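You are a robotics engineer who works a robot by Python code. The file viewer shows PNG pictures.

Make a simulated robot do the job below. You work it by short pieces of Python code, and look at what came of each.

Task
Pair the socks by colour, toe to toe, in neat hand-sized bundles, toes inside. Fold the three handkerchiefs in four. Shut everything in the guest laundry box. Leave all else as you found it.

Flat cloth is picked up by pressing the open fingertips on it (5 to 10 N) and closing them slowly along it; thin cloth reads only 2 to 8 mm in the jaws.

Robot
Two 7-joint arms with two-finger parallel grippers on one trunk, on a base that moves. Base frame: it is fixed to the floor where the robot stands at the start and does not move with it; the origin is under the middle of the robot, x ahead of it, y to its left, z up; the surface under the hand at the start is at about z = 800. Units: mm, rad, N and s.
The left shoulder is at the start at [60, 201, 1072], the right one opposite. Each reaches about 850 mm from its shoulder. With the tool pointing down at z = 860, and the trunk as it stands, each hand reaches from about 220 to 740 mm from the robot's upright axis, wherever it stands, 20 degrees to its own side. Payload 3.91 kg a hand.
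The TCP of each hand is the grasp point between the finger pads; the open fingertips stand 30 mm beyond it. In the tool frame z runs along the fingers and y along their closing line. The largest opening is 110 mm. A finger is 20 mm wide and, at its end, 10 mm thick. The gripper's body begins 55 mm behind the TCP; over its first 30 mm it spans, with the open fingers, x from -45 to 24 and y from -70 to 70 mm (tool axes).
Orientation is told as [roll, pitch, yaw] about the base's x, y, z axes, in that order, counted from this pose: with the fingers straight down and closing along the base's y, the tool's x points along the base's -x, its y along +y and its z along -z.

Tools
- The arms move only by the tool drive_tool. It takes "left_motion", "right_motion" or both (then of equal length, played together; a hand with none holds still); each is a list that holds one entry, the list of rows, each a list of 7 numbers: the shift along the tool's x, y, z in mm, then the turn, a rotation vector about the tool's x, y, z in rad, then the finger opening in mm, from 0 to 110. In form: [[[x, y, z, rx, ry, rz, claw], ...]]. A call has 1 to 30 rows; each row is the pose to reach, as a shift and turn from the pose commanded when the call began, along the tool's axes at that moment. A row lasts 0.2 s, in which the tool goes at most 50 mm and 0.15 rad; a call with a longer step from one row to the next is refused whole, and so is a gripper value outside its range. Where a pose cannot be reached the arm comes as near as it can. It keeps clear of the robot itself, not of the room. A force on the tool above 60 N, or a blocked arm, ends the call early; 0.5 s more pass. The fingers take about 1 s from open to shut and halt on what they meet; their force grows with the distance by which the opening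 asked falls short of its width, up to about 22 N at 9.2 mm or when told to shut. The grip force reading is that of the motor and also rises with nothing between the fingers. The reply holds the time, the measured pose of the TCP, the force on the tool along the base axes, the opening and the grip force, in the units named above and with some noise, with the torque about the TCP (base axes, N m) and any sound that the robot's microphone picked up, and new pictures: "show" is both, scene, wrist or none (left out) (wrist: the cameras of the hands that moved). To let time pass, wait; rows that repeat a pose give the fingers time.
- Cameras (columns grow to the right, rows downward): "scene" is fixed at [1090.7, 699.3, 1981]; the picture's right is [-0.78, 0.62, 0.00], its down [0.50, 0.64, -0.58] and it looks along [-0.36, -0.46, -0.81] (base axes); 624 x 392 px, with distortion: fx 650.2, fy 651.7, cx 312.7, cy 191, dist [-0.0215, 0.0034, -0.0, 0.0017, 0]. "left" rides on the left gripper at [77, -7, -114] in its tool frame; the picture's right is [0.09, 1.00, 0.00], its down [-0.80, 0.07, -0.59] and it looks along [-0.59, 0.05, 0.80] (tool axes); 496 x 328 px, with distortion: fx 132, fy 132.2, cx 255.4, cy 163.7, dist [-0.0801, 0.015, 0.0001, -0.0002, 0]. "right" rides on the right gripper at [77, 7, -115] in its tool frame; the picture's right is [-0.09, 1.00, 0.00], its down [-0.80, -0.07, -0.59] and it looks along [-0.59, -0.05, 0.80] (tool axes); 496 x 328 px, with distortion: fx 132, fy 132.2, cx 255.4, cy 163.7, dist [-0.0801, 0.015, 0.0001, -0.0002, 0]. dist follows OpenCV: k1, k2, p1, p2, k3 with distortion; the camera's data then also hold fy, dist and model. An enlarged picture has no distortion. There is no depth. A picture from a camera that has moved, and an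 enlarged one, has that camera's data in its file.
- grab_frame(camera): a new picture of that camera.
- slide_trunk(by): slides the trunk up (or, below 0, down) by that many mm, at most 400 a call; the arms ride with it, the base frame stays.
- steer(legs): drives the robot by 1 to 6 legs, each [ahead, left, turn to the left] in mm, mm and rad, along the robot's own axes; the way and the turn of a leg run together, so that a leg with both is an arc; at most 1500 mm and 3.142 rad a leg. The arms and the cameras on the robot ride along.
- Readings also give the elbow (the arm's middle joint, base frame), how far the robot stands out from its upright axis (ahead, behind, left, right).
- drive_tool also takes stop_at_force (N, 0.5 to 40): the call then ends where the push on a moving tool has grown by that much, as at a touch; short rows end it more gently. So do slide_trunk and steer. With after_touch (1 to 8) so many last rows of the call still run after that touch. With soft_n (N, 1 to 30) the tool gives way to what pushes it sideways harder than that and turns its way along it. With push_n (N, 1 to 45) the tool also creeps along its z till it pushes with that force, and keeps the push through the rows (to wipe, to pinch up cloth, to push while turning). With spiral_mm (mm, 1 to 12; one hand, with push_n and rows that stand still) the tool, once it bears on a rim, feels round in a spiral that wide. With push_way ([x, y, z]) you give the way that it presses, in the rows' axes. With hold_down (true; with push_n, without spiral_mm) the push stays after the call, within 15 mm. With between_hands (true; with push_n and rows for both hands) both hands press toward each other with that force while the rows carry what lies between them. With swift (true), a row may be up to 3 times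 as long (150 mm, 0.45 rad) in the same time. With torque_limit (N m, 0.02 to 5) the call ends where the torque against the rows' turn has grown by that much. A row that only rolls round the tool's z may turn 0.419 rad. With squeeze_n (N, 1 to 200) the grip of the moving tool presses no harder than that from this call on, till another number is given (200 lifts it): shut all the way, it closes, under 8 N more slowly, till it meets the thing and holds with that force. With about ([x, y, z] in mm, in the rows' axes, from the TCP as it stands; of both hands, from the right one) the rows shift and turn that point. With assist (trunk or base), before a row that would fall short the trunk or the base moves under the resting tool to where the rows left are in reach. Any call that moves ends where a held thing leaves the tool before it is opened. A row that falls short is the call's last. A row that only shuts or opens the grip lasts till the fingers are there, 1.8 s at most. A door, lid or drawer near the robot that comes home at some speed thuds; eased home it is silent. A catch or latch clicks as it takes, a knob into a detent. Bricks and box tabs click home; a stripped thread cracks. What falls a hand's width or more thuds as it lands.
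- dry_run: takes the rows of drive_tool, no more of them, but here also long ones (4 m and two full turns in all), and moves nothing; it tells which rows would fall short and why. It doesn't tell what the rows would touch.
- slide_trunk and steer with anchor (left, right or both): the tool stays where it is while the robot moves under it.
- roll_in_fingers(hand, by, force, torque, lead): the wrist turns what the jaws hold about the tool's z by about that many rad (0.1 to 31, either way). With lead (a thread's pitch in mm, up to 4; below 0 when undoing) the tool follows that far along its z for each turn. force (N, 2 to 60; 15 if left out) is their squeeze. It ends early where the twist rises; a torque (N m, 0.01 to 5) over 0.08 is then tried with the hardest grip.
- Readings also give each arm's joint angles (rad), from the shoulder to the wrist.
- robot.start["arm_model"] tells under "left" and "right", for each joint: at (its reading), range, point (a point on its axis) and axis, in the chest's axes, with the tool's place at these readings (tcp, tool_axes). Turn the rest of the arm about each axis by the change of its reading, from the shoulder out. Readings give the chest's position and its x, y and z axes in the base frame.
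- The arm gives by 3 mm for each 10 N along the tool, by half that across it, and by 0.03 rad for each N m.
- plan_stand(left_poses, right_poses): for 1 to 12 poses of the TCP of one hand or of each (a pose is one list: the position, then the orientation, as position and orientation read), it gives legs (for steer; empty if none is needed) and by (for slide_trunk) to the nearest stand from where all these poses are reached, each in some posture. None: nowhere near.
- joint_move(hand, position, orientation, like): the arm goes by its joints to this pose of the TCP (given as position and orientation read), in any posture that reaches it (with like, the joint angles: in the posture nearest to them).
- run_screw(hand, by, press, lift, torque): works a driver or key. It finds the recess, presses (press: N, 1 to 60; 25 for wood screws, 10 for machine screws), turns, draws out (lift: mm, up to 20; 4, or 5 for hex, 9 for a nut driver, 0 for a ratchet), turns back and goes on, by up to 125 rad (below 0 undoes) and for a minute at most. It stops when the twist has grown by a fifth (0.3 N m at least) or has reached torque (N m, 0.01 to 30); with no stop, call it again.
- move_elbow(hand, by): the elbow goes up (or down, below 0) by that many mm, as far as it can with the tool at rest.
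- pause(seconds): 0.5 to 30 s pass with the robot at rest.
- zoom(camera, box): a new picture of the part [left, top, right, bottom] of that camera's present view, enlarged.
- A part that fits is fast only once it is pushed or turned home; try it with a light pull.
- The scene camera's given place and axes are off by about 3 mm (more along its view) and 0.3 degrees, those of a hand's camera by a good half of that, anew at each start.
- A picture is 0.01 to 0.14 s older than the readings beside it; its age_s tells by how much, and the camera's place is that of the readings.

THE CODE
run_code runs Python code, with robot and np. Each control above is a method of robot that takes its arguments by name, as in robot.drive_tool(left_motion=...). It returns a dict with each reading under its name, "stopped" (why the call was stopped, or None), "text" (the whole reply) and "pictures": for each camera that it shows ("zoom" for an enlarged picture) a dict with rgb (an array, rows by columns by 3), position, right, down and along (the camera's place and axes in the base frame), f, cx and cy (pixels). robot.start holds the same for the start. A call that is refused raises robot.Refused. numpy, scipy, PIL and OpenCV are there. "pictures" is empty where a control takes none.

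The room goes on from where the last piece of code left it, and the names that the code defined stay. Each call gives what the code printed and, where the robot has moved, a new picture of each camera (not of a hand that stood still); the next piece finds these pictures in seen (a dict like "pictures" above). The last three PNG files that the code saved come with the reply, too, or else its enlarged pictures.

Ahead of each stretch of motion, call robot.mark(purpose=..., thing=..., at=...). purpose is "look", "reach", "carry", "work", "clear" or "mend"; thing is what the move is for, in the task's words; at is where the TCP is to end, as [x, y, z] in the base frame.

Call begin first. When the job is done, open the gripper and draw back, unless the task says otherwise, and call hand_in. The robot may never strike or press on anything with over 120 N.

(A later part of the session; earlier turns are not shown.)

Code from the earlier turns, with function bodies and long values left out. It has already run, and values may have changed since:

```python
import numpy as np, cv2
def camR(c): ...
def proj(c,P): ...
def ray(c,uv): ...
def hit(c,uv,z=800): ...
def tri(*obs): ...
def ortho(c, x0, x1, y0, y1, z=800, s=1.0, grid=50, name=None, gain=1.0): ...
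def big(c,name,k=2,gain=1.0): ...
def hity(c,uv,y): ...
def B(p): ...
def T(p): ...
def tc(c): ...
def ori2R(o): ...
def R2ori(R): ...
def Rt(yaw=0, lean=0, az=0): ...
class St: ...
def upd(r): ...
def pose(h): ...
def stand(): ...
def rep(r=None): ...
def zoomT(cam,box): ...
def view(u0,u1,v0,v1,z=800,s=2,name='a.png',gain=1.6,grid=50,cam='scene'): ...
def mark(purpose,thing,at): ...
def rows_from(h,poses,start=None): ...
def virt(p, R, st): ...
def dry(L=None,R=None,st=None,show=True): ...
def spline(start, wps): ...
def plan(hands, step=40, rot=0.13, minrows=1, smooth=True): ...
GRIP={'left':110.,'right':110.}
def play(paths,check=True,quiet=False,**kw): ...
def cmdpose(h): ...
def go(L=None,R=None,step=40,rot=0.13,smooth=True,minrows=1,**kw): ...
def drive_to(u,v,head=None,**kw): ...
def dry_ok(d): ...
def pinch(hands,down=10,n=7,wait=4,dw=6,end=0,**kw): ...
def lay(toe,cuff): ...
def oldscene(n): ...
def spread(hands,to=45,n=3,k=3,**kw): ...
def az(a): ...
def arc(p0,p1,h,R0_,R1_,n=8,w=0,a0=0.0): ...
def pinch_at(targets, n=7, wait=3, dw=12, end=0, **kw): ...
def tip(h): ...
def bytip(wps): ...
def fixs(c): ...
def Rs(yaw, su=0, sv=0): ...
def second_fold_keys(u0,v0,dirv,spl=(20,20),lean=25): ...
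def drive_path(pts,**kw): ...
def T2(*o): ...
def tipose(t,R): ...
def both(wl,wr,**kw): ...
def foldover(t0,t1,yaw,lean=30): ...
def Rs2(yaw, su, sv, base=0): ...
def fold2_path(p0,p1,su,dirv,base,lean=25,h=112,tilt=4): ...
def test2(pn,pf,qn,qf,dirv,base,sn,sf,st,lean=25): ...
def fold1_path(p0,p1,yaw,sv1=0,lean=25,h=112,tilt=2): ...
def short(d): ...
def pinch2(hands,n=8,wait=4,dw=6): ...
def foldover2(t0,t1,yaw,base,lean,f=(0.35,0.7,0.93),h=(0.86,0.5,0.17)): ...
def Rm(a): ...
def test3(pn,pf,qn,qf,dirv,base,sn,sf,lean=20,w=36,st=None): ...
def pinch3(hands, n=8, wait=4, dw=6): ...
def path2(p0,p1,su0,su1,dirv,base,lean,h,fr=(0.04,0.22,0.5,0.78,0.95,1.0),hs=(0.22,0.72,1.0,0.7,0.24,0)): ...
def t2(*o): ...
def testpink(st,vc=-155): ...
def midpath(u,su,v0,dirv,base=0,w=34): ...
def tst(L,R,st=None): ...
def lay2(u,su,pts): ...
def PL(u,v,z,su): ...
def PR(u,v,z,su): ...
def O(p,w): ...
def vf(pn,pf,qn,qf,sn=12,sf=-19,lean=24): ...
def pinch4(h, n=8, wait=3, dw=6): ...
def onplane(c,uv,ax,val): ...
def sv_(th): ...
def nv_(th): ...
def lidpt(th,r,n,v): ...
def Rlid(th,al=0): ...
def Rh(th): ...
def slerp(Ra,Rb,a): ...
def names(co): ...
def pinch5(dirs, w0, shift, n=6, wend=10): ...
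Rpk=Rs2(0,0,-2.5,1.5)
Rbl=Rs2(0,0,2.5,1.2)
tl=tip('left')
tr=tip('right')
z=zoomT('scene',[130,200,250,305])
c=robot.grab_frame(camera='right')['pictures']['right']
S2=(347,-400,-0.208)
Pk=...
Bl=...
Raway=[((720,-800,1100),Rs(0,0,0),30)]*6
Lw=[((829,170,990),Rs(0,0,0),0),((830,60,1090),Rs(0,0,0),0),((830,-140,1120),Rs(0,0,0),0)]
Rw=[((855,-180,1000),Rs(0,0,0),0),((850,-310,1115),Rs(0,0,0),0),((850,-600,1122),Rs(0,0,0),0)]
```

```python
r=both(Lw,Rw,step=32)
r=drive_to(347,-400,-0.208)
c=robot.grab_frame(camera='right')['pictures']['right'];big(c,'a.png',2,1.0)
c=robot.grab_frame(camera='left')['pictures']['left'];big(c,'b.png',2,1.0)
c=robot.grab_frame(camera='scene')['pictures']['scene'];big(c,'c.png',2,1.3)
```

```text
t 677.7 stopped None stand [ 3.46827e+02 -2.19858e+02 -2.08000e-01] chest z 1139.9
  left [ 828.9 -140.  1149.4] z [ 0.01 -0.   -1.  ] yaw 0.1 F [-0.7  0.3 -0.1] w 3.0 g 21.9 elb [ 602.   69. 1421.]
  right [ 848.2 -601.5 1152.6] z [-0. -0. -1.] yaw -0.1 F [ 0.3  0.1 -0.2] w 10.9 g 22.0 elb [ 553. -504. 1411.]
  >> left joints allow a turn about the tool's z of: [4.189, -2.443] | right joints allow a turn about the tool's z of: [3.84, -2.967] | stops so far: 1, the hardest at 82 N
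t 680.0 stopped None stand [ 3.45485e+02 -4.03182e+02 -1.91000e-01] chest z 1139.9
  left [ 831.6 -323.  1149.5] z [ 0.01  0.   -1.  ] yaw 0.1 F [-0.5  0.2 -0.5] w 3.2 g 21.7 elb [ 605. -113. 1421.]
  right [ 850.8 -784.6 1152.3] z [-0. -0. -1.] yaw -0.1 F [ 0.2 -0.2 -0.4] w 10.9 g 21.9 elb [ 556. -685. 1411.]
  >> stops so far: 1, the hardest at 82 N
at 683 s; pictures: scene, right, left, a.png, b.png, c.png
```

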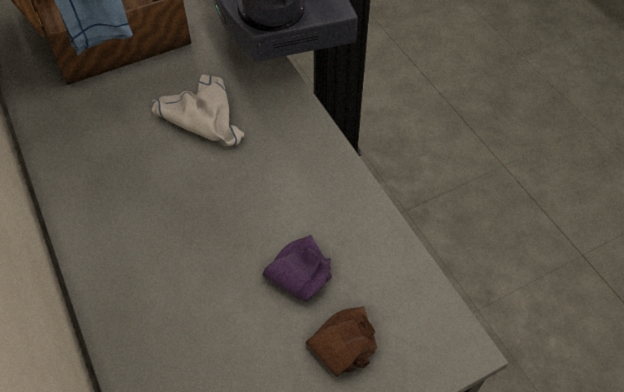

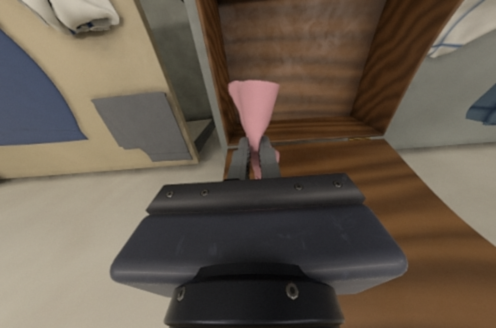

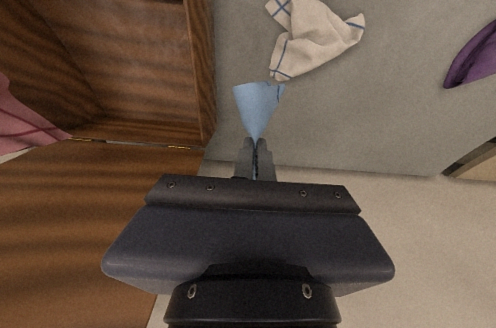

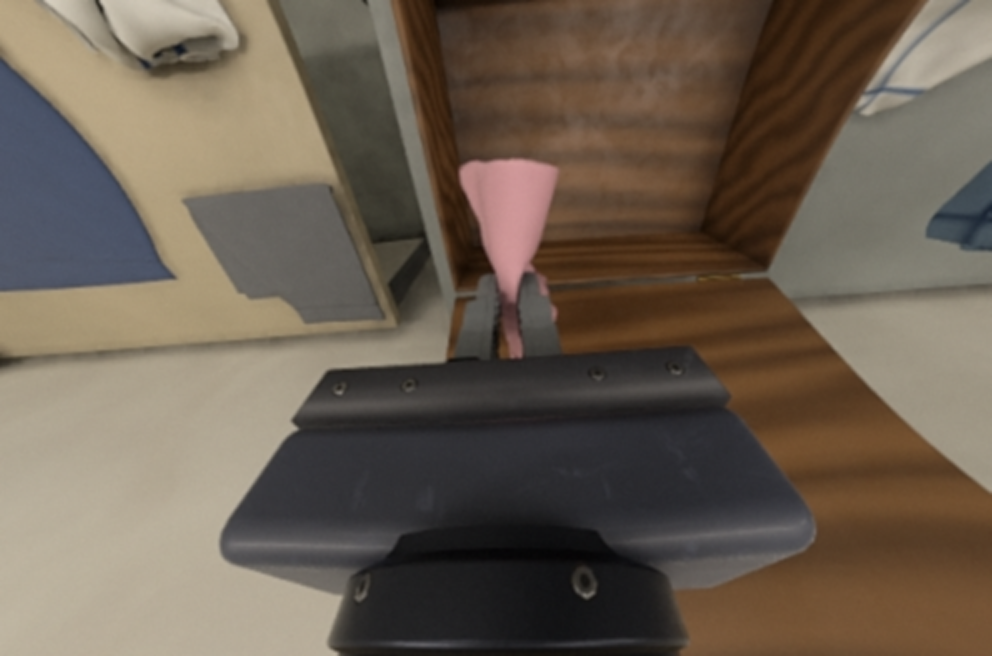

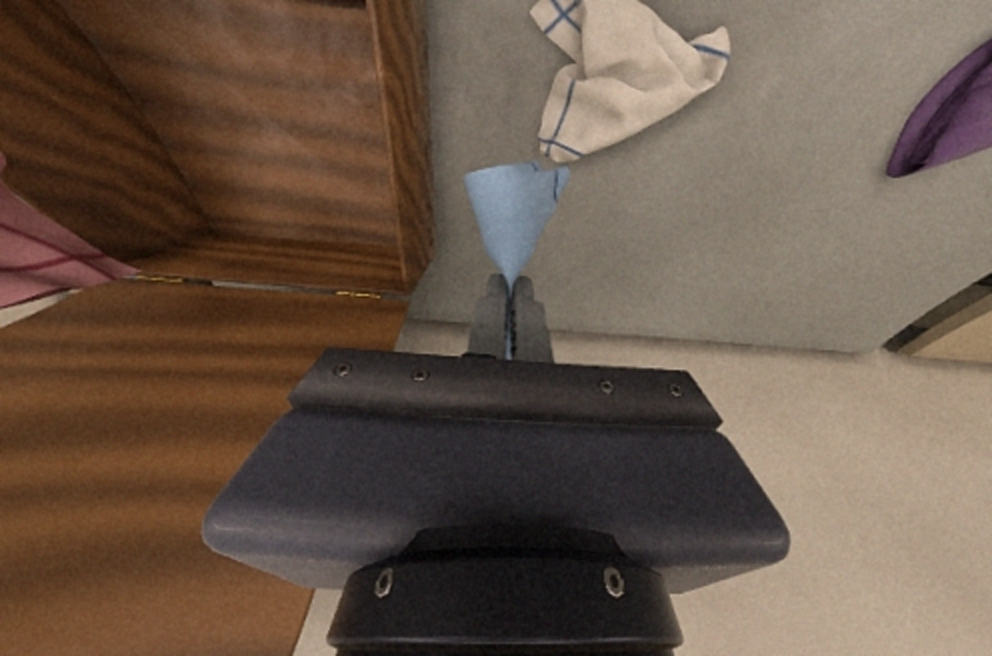

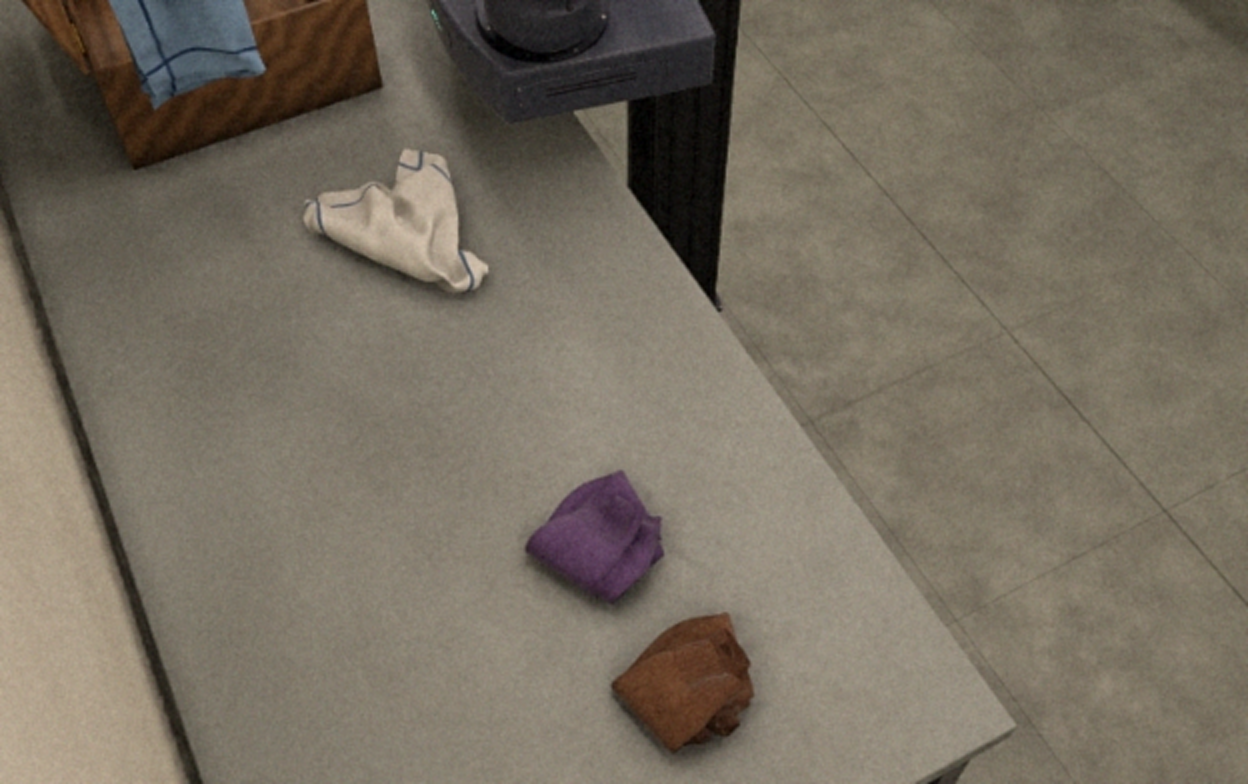

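```python
cR_=tc(robot.grab_frame(camera='right')['pictures']['right']);cL_=tc(robot.grab_frame(camera='left')['pictures']['left'])
for zz in (806,812):
    print(zz,'floor BL',hit(cR_,np.array([702,230])/2,zz).round(1),'floor FR',hit(cR_,np.array([438,10])/2,zz).round(1),'floor BR (left cam)',hit(cL_,np.array([213,233])/2,zz).round(1),'right edge',hit(cR_,np.array([458,150])/2,zz).round(1),'left edge',hit(cR_,np.array([772,0])/2,zz).round(1))
print('rim BL',t2((cR_,(766,268)),(cL_,(404,287))),'rim BR',t2((cR_,(457,290)),(cL_,(110,277))))
print('rim BR z960',hit(cR_,np.array([457,290])/2,960),hit(cR_,np.array([392,0])/2,960))
big(zoomT('right',[180,0,400,160]),'a.png',2,1.3)
big(zoomT('left',[0,20,220,170]),'b.png',2,1.3)
```

```text
806 floor BL [ 929.6 -449.8  806. ] floor FR [ 629.5 -852.5  806. ] floor BR (left cam) [ 929.2 -864.4  806. ] right edge [ 779.6 -856.4  806. ] left edge [ 656.1 -452.1  806. ]
812 floor BL [ 927.6 -454.1  812. ] floor FR [ 631.4 -851.5  812. ] floor BR (left cam) [ 926.9 -857.3  812. ] right edge [ 779.6 -855.3  812. ] left edge [ 657.7 -456.3  812. ]
rim BL (array([ 930.4, -454.1,  960.2]), array([2.2, 2.2])) rim BR (array([ 937.1, -861.8,  962.2]), array([4.7, 4.7]))
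rim BR z960 [ 932.84714555 -862.1677214   960.        ] [ 668.54246398 -862.42494918  960.        ]
at 683 s; pictures: a.png, b.png
```

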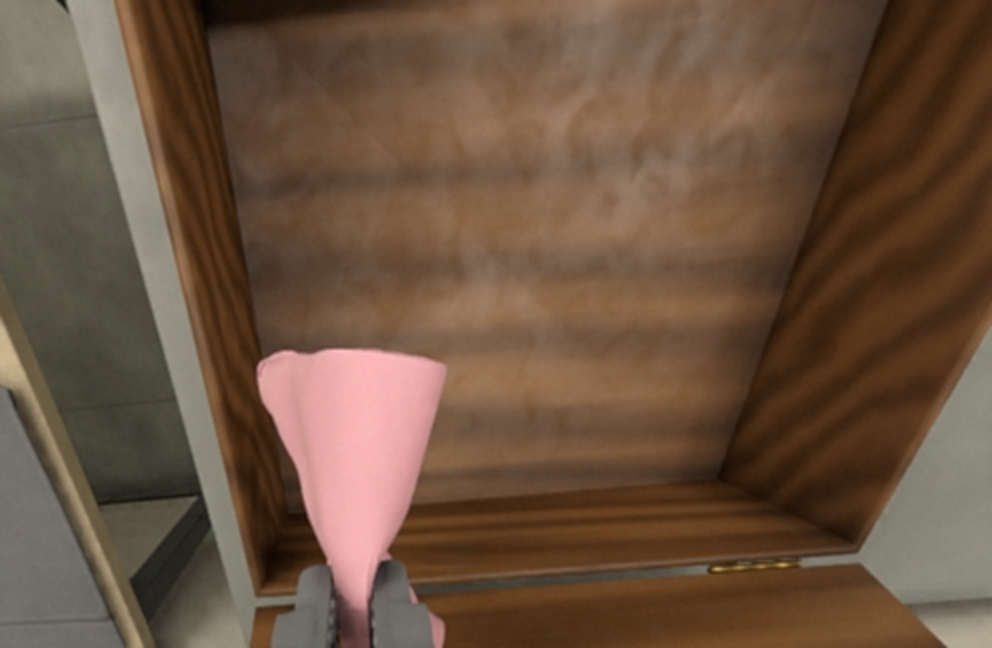

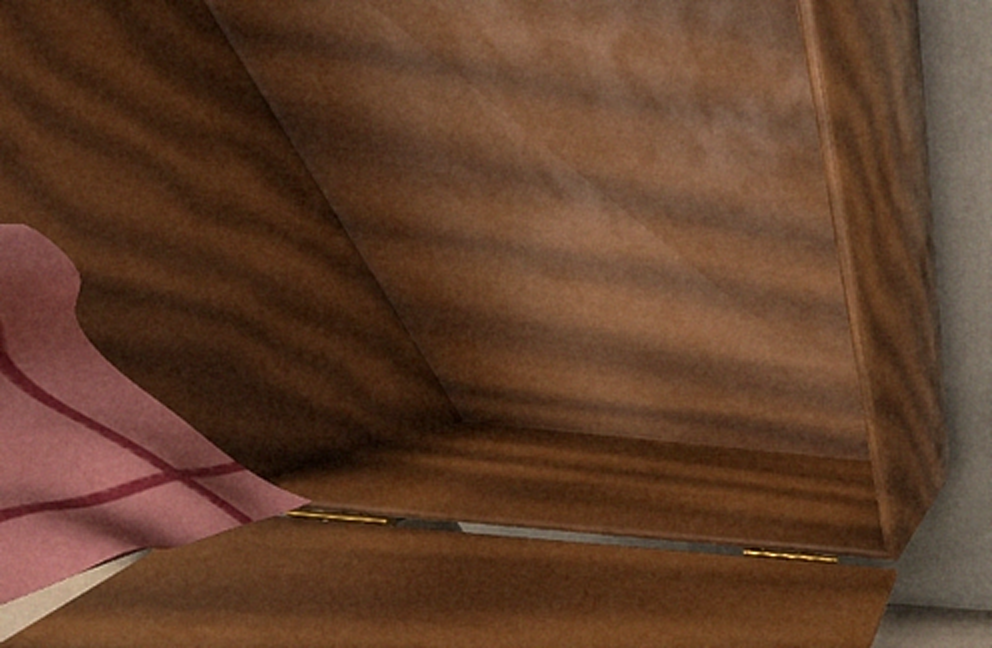

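```python
mark('carry','pink handkerchief',(846,-683,850))
Pk=[((846,-808,1050),Rs(0,0,-3),0),((846,-818,950),Rs(0,0,-8),0),((846,-806,918),Rs(0,0,-13),0),((846,-768,878),Rs(0,0,-20),0),((846,-728,843),Rs(0,0,-27),0),((846,-698,824),Rs(0,0,-32),0)]
r=go(R=bytip(Pk),step=22)
c=robot.grab_frame(camera='right')['pictures']['right'];big(c,'a.png',2,1.1)
big(zoomT('left',[0,0,220,150]),'b.png',2,1.3)
```

```text
t 686.6 stopped None stand [ 3.45504e+02 -4.03281e+02 -1.89000e-01] chest z 1139.3
  left [ 831.7 -321.6 1149.3] z [ 0.01 -0.   -1.  ] yaw 0.1 F [-1.1  0.4 -0.3] w 3.2 g 21.9 elb [ 604. -113. 1420.]
  right [ 846.4 -680.9  849.4] z [ 0.   -0.53 -0.85] yaw -0.1 F [ 0.9 -0.  -0.1] w 10.9 g 22.1 elb [ 659. -491. 1262.]
  >> right joints allow a turn about the tool's z of: [3.491, -3.84] | stops so far: 1, the hardest at 82 N
at 687 s; pictures: scene, right, a.png, b.png
```

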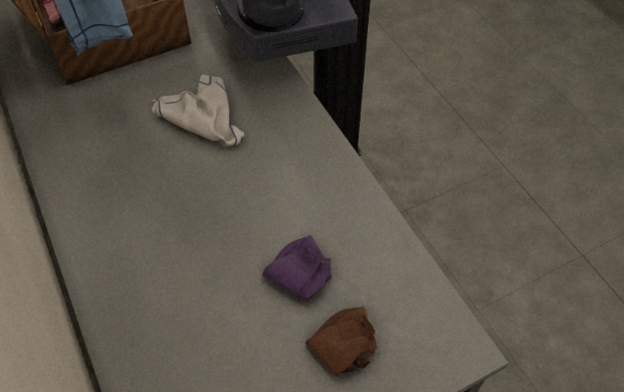

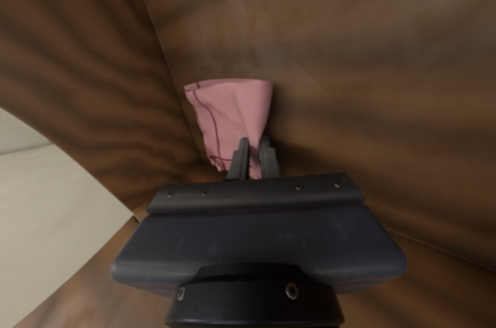

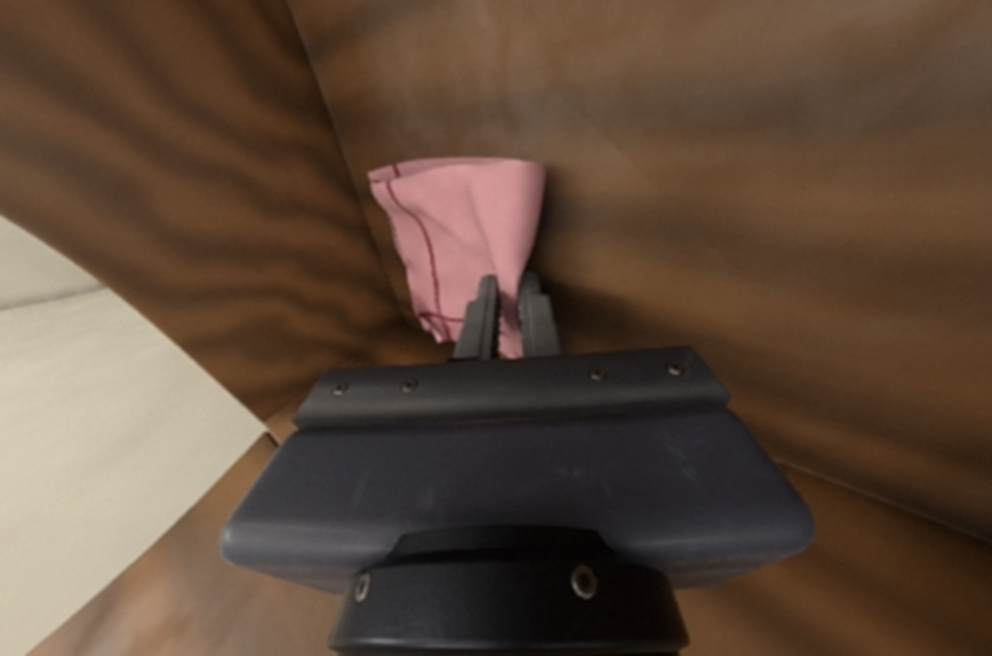

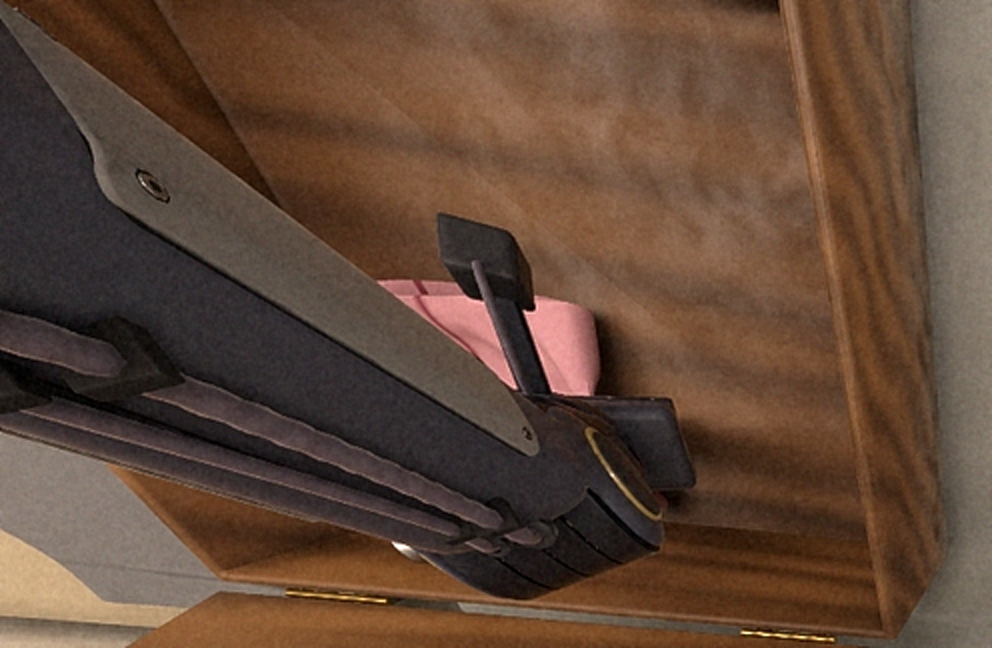

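```python
mark('clear','pink handkerchief',(800,-790,1090))
r=go(R=bytip([((846,-696,826),Rs(0,0,-32),30)]),minrows=3,quiet=True)
r=go(R=bytip([((846,-672,850),Rs(0,0,-30),30),((842,-680,920),Rs(0,0,-18),30)]),step=25,quiet=True)
mark('carry','blue handkerchief',(846,-497,1090))
Lw=[((834,-350,1120),Rs(0,0,0),0),((842,-450,1118),Rs(0,0,0),0),((846,-500,1085),Rs(0,0,0),0)]
Rw=[((830,-730,1000),Rs(0,0,-8),30),((812,-780,1050),Rs(0,0,-2),30),((800,-800,1060),Rs(0,0,0),30)]
print(tst(Lw,Rw))
r=both(Lw,Rw,step=30)
view(600,950,-880,-430,z=810,s=2,name='a.png',cam='right',gain=1.2)
c=robot.grab_frame(camera='left')['pictures']['left'];big(c,'b.png',2,1.1)
```

```text
every row is in reach
t 693.7 stopped None stand [ 3.45504e+02 -4.03281e+02 -1.89000e-01] chest z 1139.8
  left [ 845.5 -500.2 1115.4] z [-0.  0. -1.] yaw 0.2 F [-0.5  0.4 -0.4] w 3.0 g 21.9 elb [ 694. -230. 1371.]
  right [ 799.8 -800.5 1089.4] z [ 0.  0. -1.] yaw 0.0 F [0.2 0.  0. ] w 30.2 g 0.0 elb [ 532. -693. 1424.]
  >> left joints allow a turn about the tool's z of: [4.189, -2.967] | right joints allow a turn about the tool's z of: [4.014, -2.967] | stops so far: 1, the hardest at 82 N
at 695 s; pictures: scene, right, left, a.png, b.png
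```

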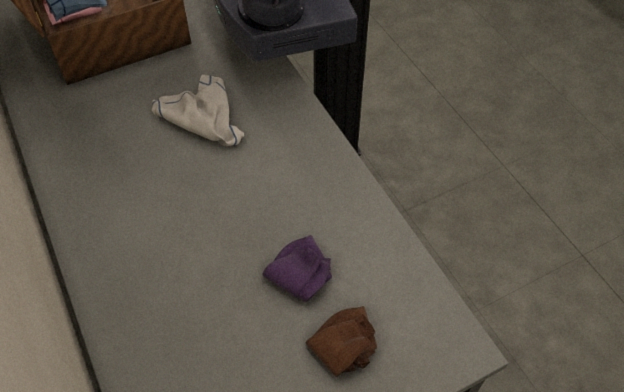

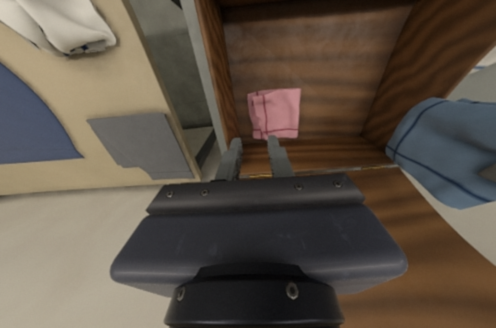

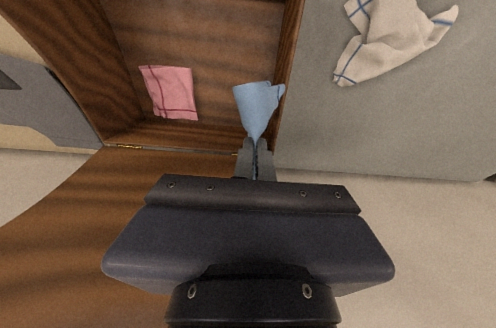

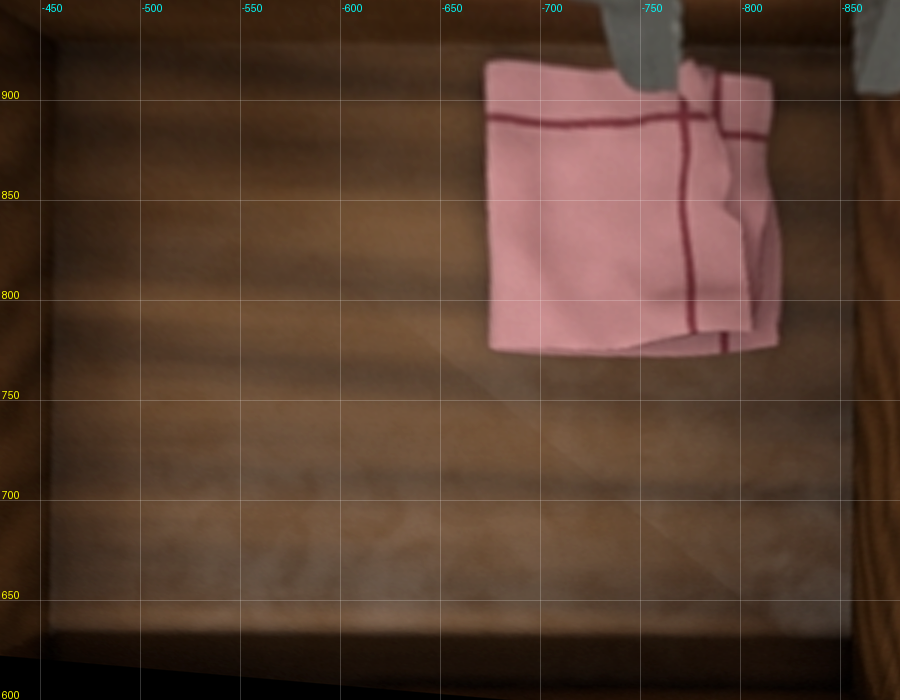

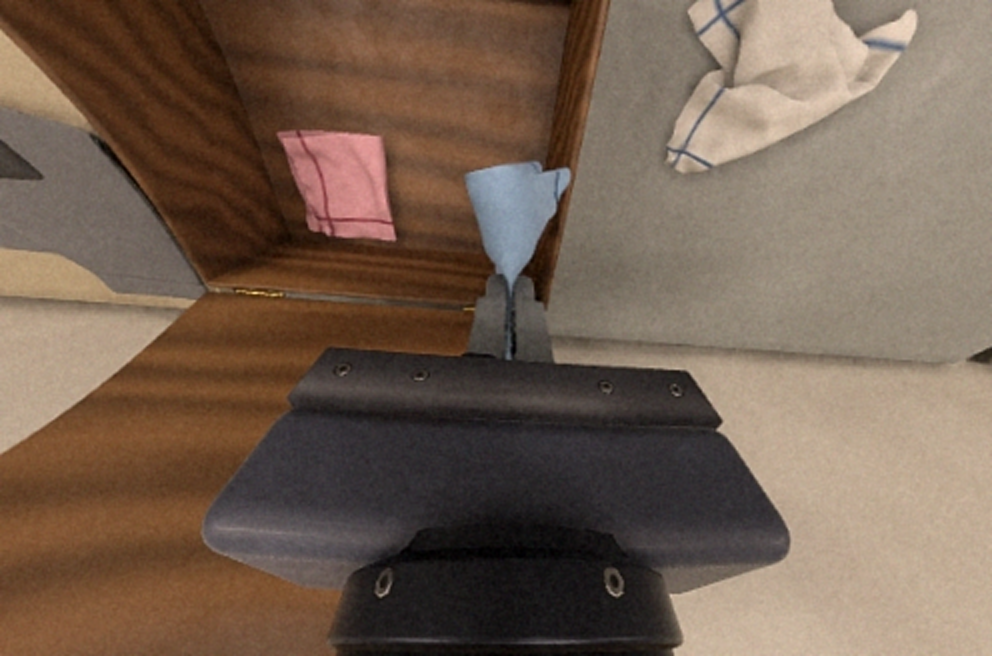

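```python
mark('carry','blue handkerchief',(846,-638,851))
Bl=[((846,-512,1040),Rs(0,0,0),0),((846,-508,950),Rs(0,0,6),0),((846,-515,918),Rs(0,0,11),0),((846,-553,878),Rs(0,0,17),0),((846,-593,843),Rs(0,0,22),0),((846,-623,824),Rs(0,0,26),0)]
Rw=[((800-14*i,-800-8*i,1060+6*i),Rs(0,0,0),30) for i in range(1,7)]
print(tst(Bl,None),'|',tst(Bl,Rw))
```

```text
left: row 6 (row 6: joint 4 at its end (1 is at the shoulder); short by 3.0 mm and 0.0 rad | left: row 6 (row 6: joint 4 at its end (1 is at the shoulder); short by 3.0 mm and 0.0 rad
at 695 s; pictures: scene
```

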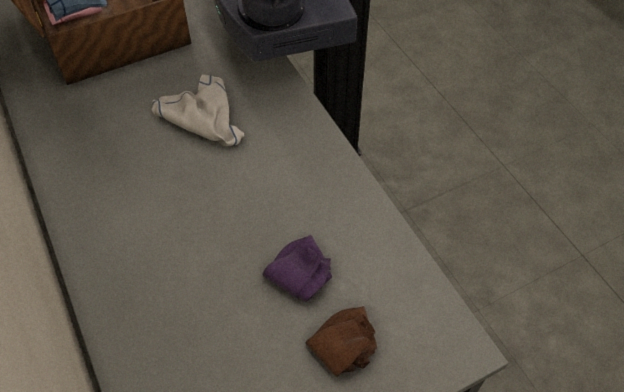

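```python
Bl=[((846,-512,1040),Rs(0,0,0),0),((846,-508,950),Rs(0,2,6),0),((846,-515,918),Rs(0,3,11),0),((846,-553,878),Rs(0,4,15),0),((846,-593,843),Rs(0,5,18),0),((846,-622,822),Rs(0,5,19),0)]
print(tst(Bl,None))
r=go(L=bytip(Bl),step=22)
c=robot.grab_frame(camera='left')['pictures']['left'];big(c,'a.png',2,1.2)
big(zoomT('right',[220,20,440,170]),'b.png',2,1.3)
```

```text
every row is in reach
t 698.0 stopped None stand [ 3.45504e+02 -4.03281e+02 -1.89000e-01] chest z 1140.0
  left [ 842.9 -633.5  850.5] z [ 0.09  0.32 -0.94] yaw 0.0 F [-0.6  0.2 -0.3] w 3.0 g 21.7 elb [ 697. -442. 1173.]
  right [ 799.7 -801.1 1089.3] z [ 0.  0. -1.] yaw 0.0 F [ 0.1  0.  -0.1] w 30.2 g 0.1 elb [ 532. -693. 1424.]
  >> left joints allow a turn about the tool's z of: [4.189, -1.92] | stops so far: 1, the hardest at 82 N
at 698 s; pictures: scene, left, a.png, b.png
```

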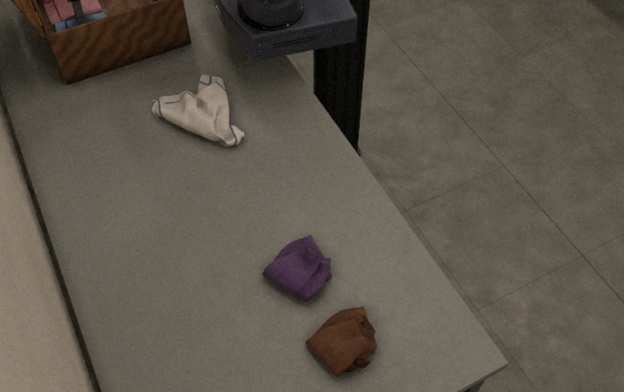

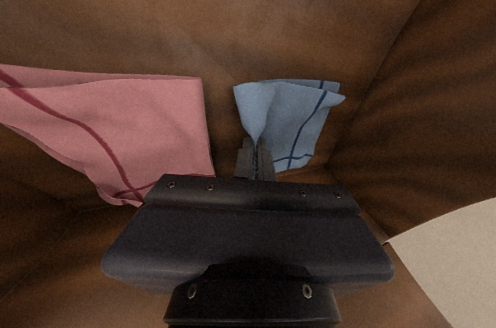

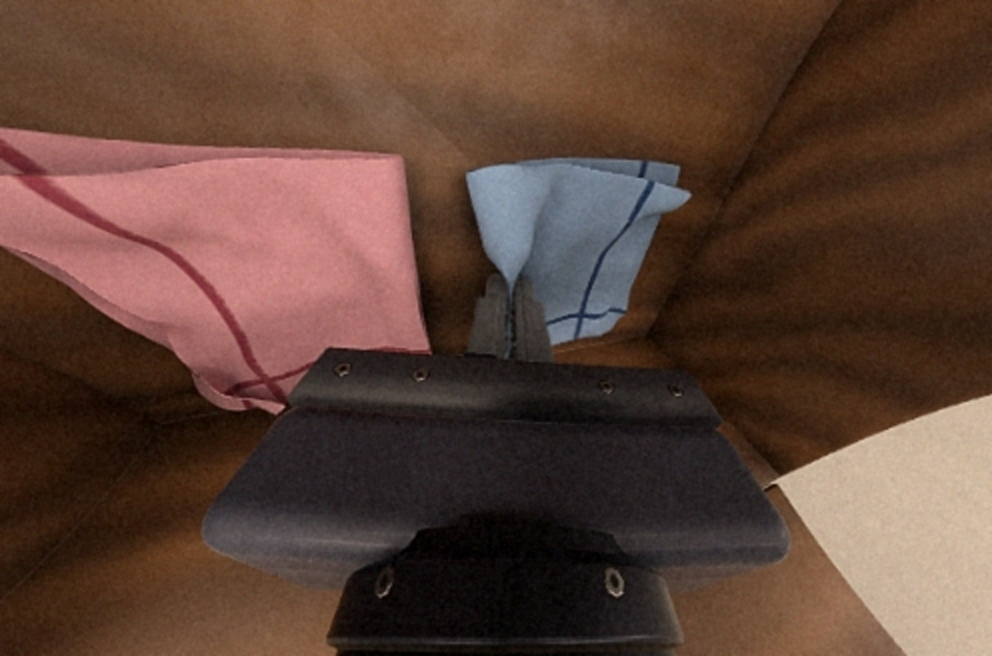

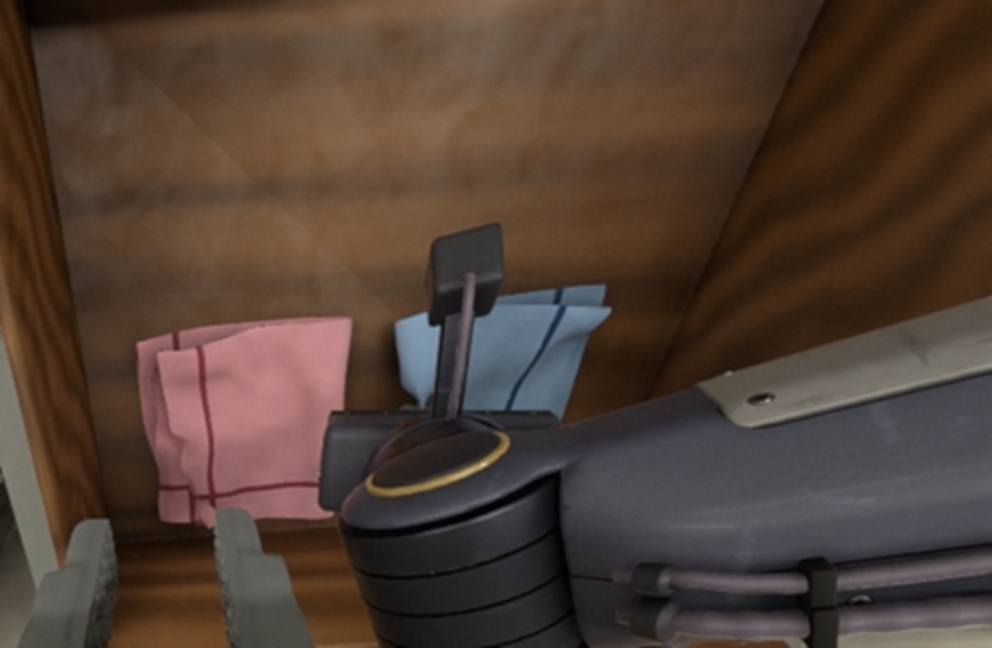

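```python
mark('clear','blue handkerchief',(800,-560,1070))
r=go(L=bytip([((846,-624,824),Rs(0,5,19),32)]),minrows=3,quiet=True)
r=go(L=bytip([((844,-636,852),Rs(0,5,16),32),((830,-610,950),Rs(0,3,6),32),((800,-560,1040),Rs(0,0,0),32)]),step=35)
view(600,950,-880,-430,z=810,s=2,name='a.png',cam='left',gain=1.2)
view(540,820,-380,-20,s=3,name='b.png',gain=1.4)
view(540,820,-380,-20,s=3,name='c.png',gain=1.1,cam='left')
```

```text
t 701.2 stopped None stand [ 3.45504e+02 -4.03281e+02 -1.89000e-01] chest z 1139.7
  left [ 799.8 -559.7 1070.3] z [ 0. -0. -1.] yaw -0.3 F [-0.5  0.5 -0.1] w 31.7 g 0.0 elb [ 697. -274. 1360.]
  right [ 800.5 -800.9 1089.2] z [ 0.  0. -1.] yaw 0.0 F [0.2 0.2 0.1] w 30.2 g 0.1 elb [ 533. -693. 1424.]
  >> left joints allow a turn about the tool's z of: [4.363, -2.793] | stops so far: 1, the hardest at 82 N
at 701 s; pictures: scene, left, a.png, b.png, c.png
```

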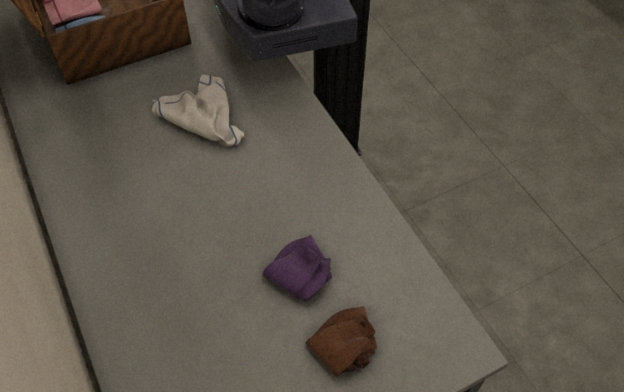

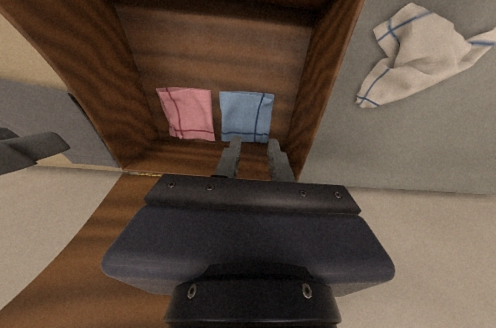

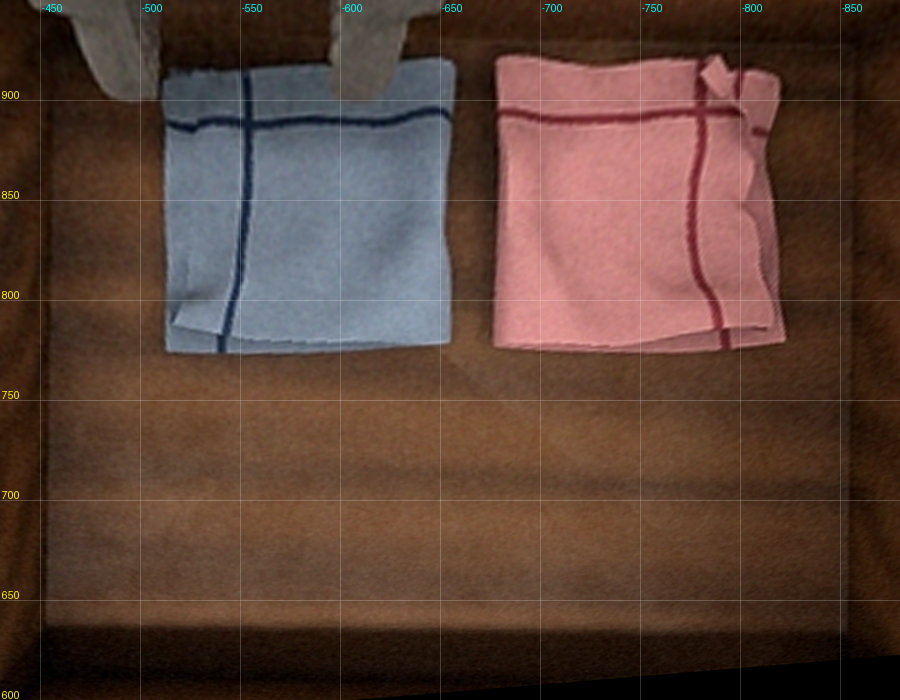

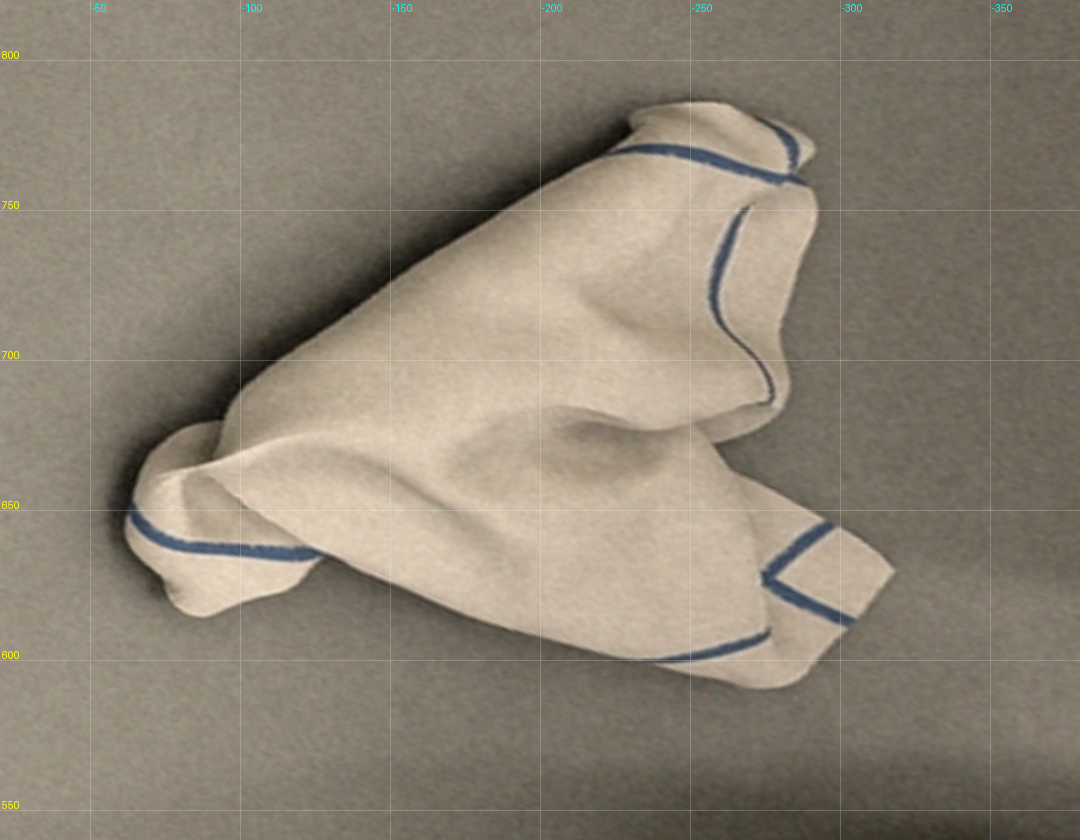

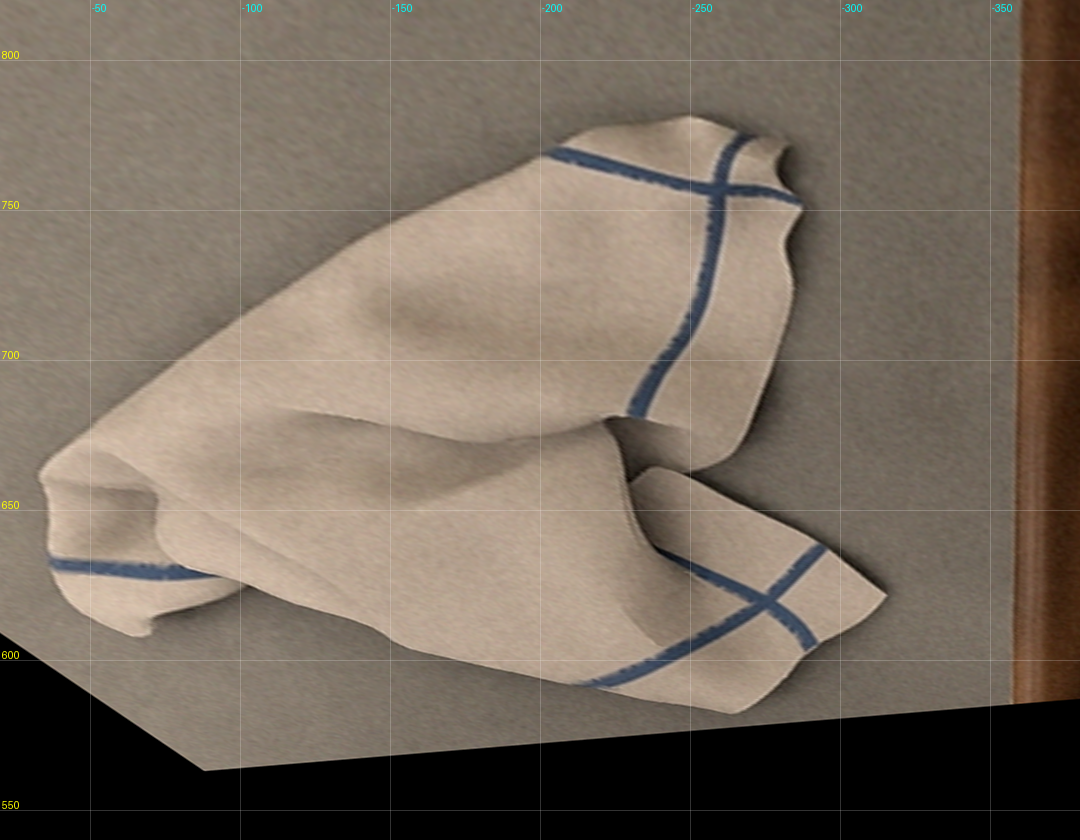

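```python
mark('mend','white handkerchief',(752,-262,900))
r=drive_to(320,-170,-0.2)
Lw=[((765,-285,960),Rs(0,0,0),34),((754,-263,870),Rs(0,0,0),34)]
Rw=[((680,-545,1055),Rs(20,0,0),34),((560,-440,1030),Rs(40,0,0),34)]
print(tst(Lw,Rw))
```

```text
t 703.3 stopped None stand [ 3.21801e+02 -1.69202e+02 -2.08000e-01] chest z 1139.8
  left [ 774.  -328.6 1069.9] z [ 0. -0. -1.] yaw -0.8 F [-0.9  0.3  0. ] w 31.7 g 0.0 elb [ 674.  -42. 1360.]
  right [ 772.9 -569.1 1089.3] z [ 0.  0. -1.] yaw -0.5 F [ 0.   0.  -0.4] w 30.2 g 0.1 elb [ 506. -460. 1424.]
  >> stops so far: 1, the hardest at 82 N
every row is in reach
at 703 s; pictures: scene, right, left
```

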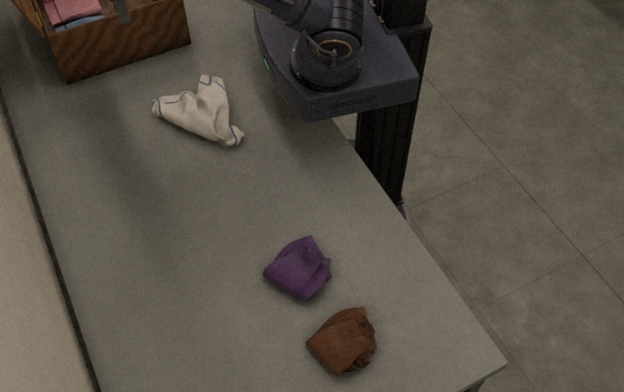

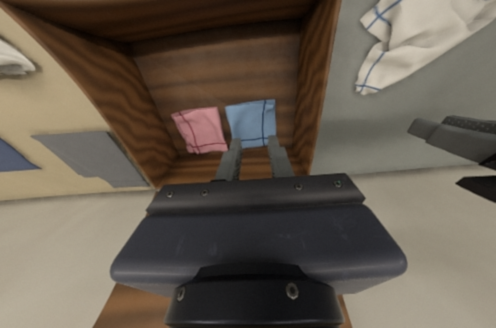

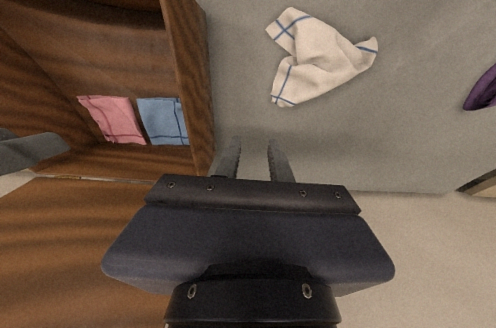

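```python
r=go(L=bytip(Lw),step=35);GRIP['left']=34
view(560,820,-350,-130,z=806,s=4,name='a.png',gain=1.0,cam='left')
big(zoomT('left',[190,40,340,160]),'b.png',2,1.0)
big(zoomT('right',[330,0,480,110]),'c.png',2,1.0)
```

```text
t 704.9 stopped None stand [ 3.21899e+02 -1.69183e+02 -2.08000e-01] chest z 1139.7
  left [ 754.3 -262.6  899.1] z [ 0.  0. -1.] yaw 0.1 F [-0.8  0.5 -0.1] w 34.6 g 0.1 elb [ 708.  -37. 1316.]
  right [ 773.1 -569.3 1089.1] z [ 0.  0. -1.] yaw -0.5 F [-0.   0.2  0.3] w 30.2 g 0.1 elb [ 506. -460. 1424.]
  >> left joints allow a turn about the tool's z of: [4.538, -3.142] | stops so far: 1, the hardest at 82 N
at 705 s; pictures: scene, left, a.png, b.png, c.png
```

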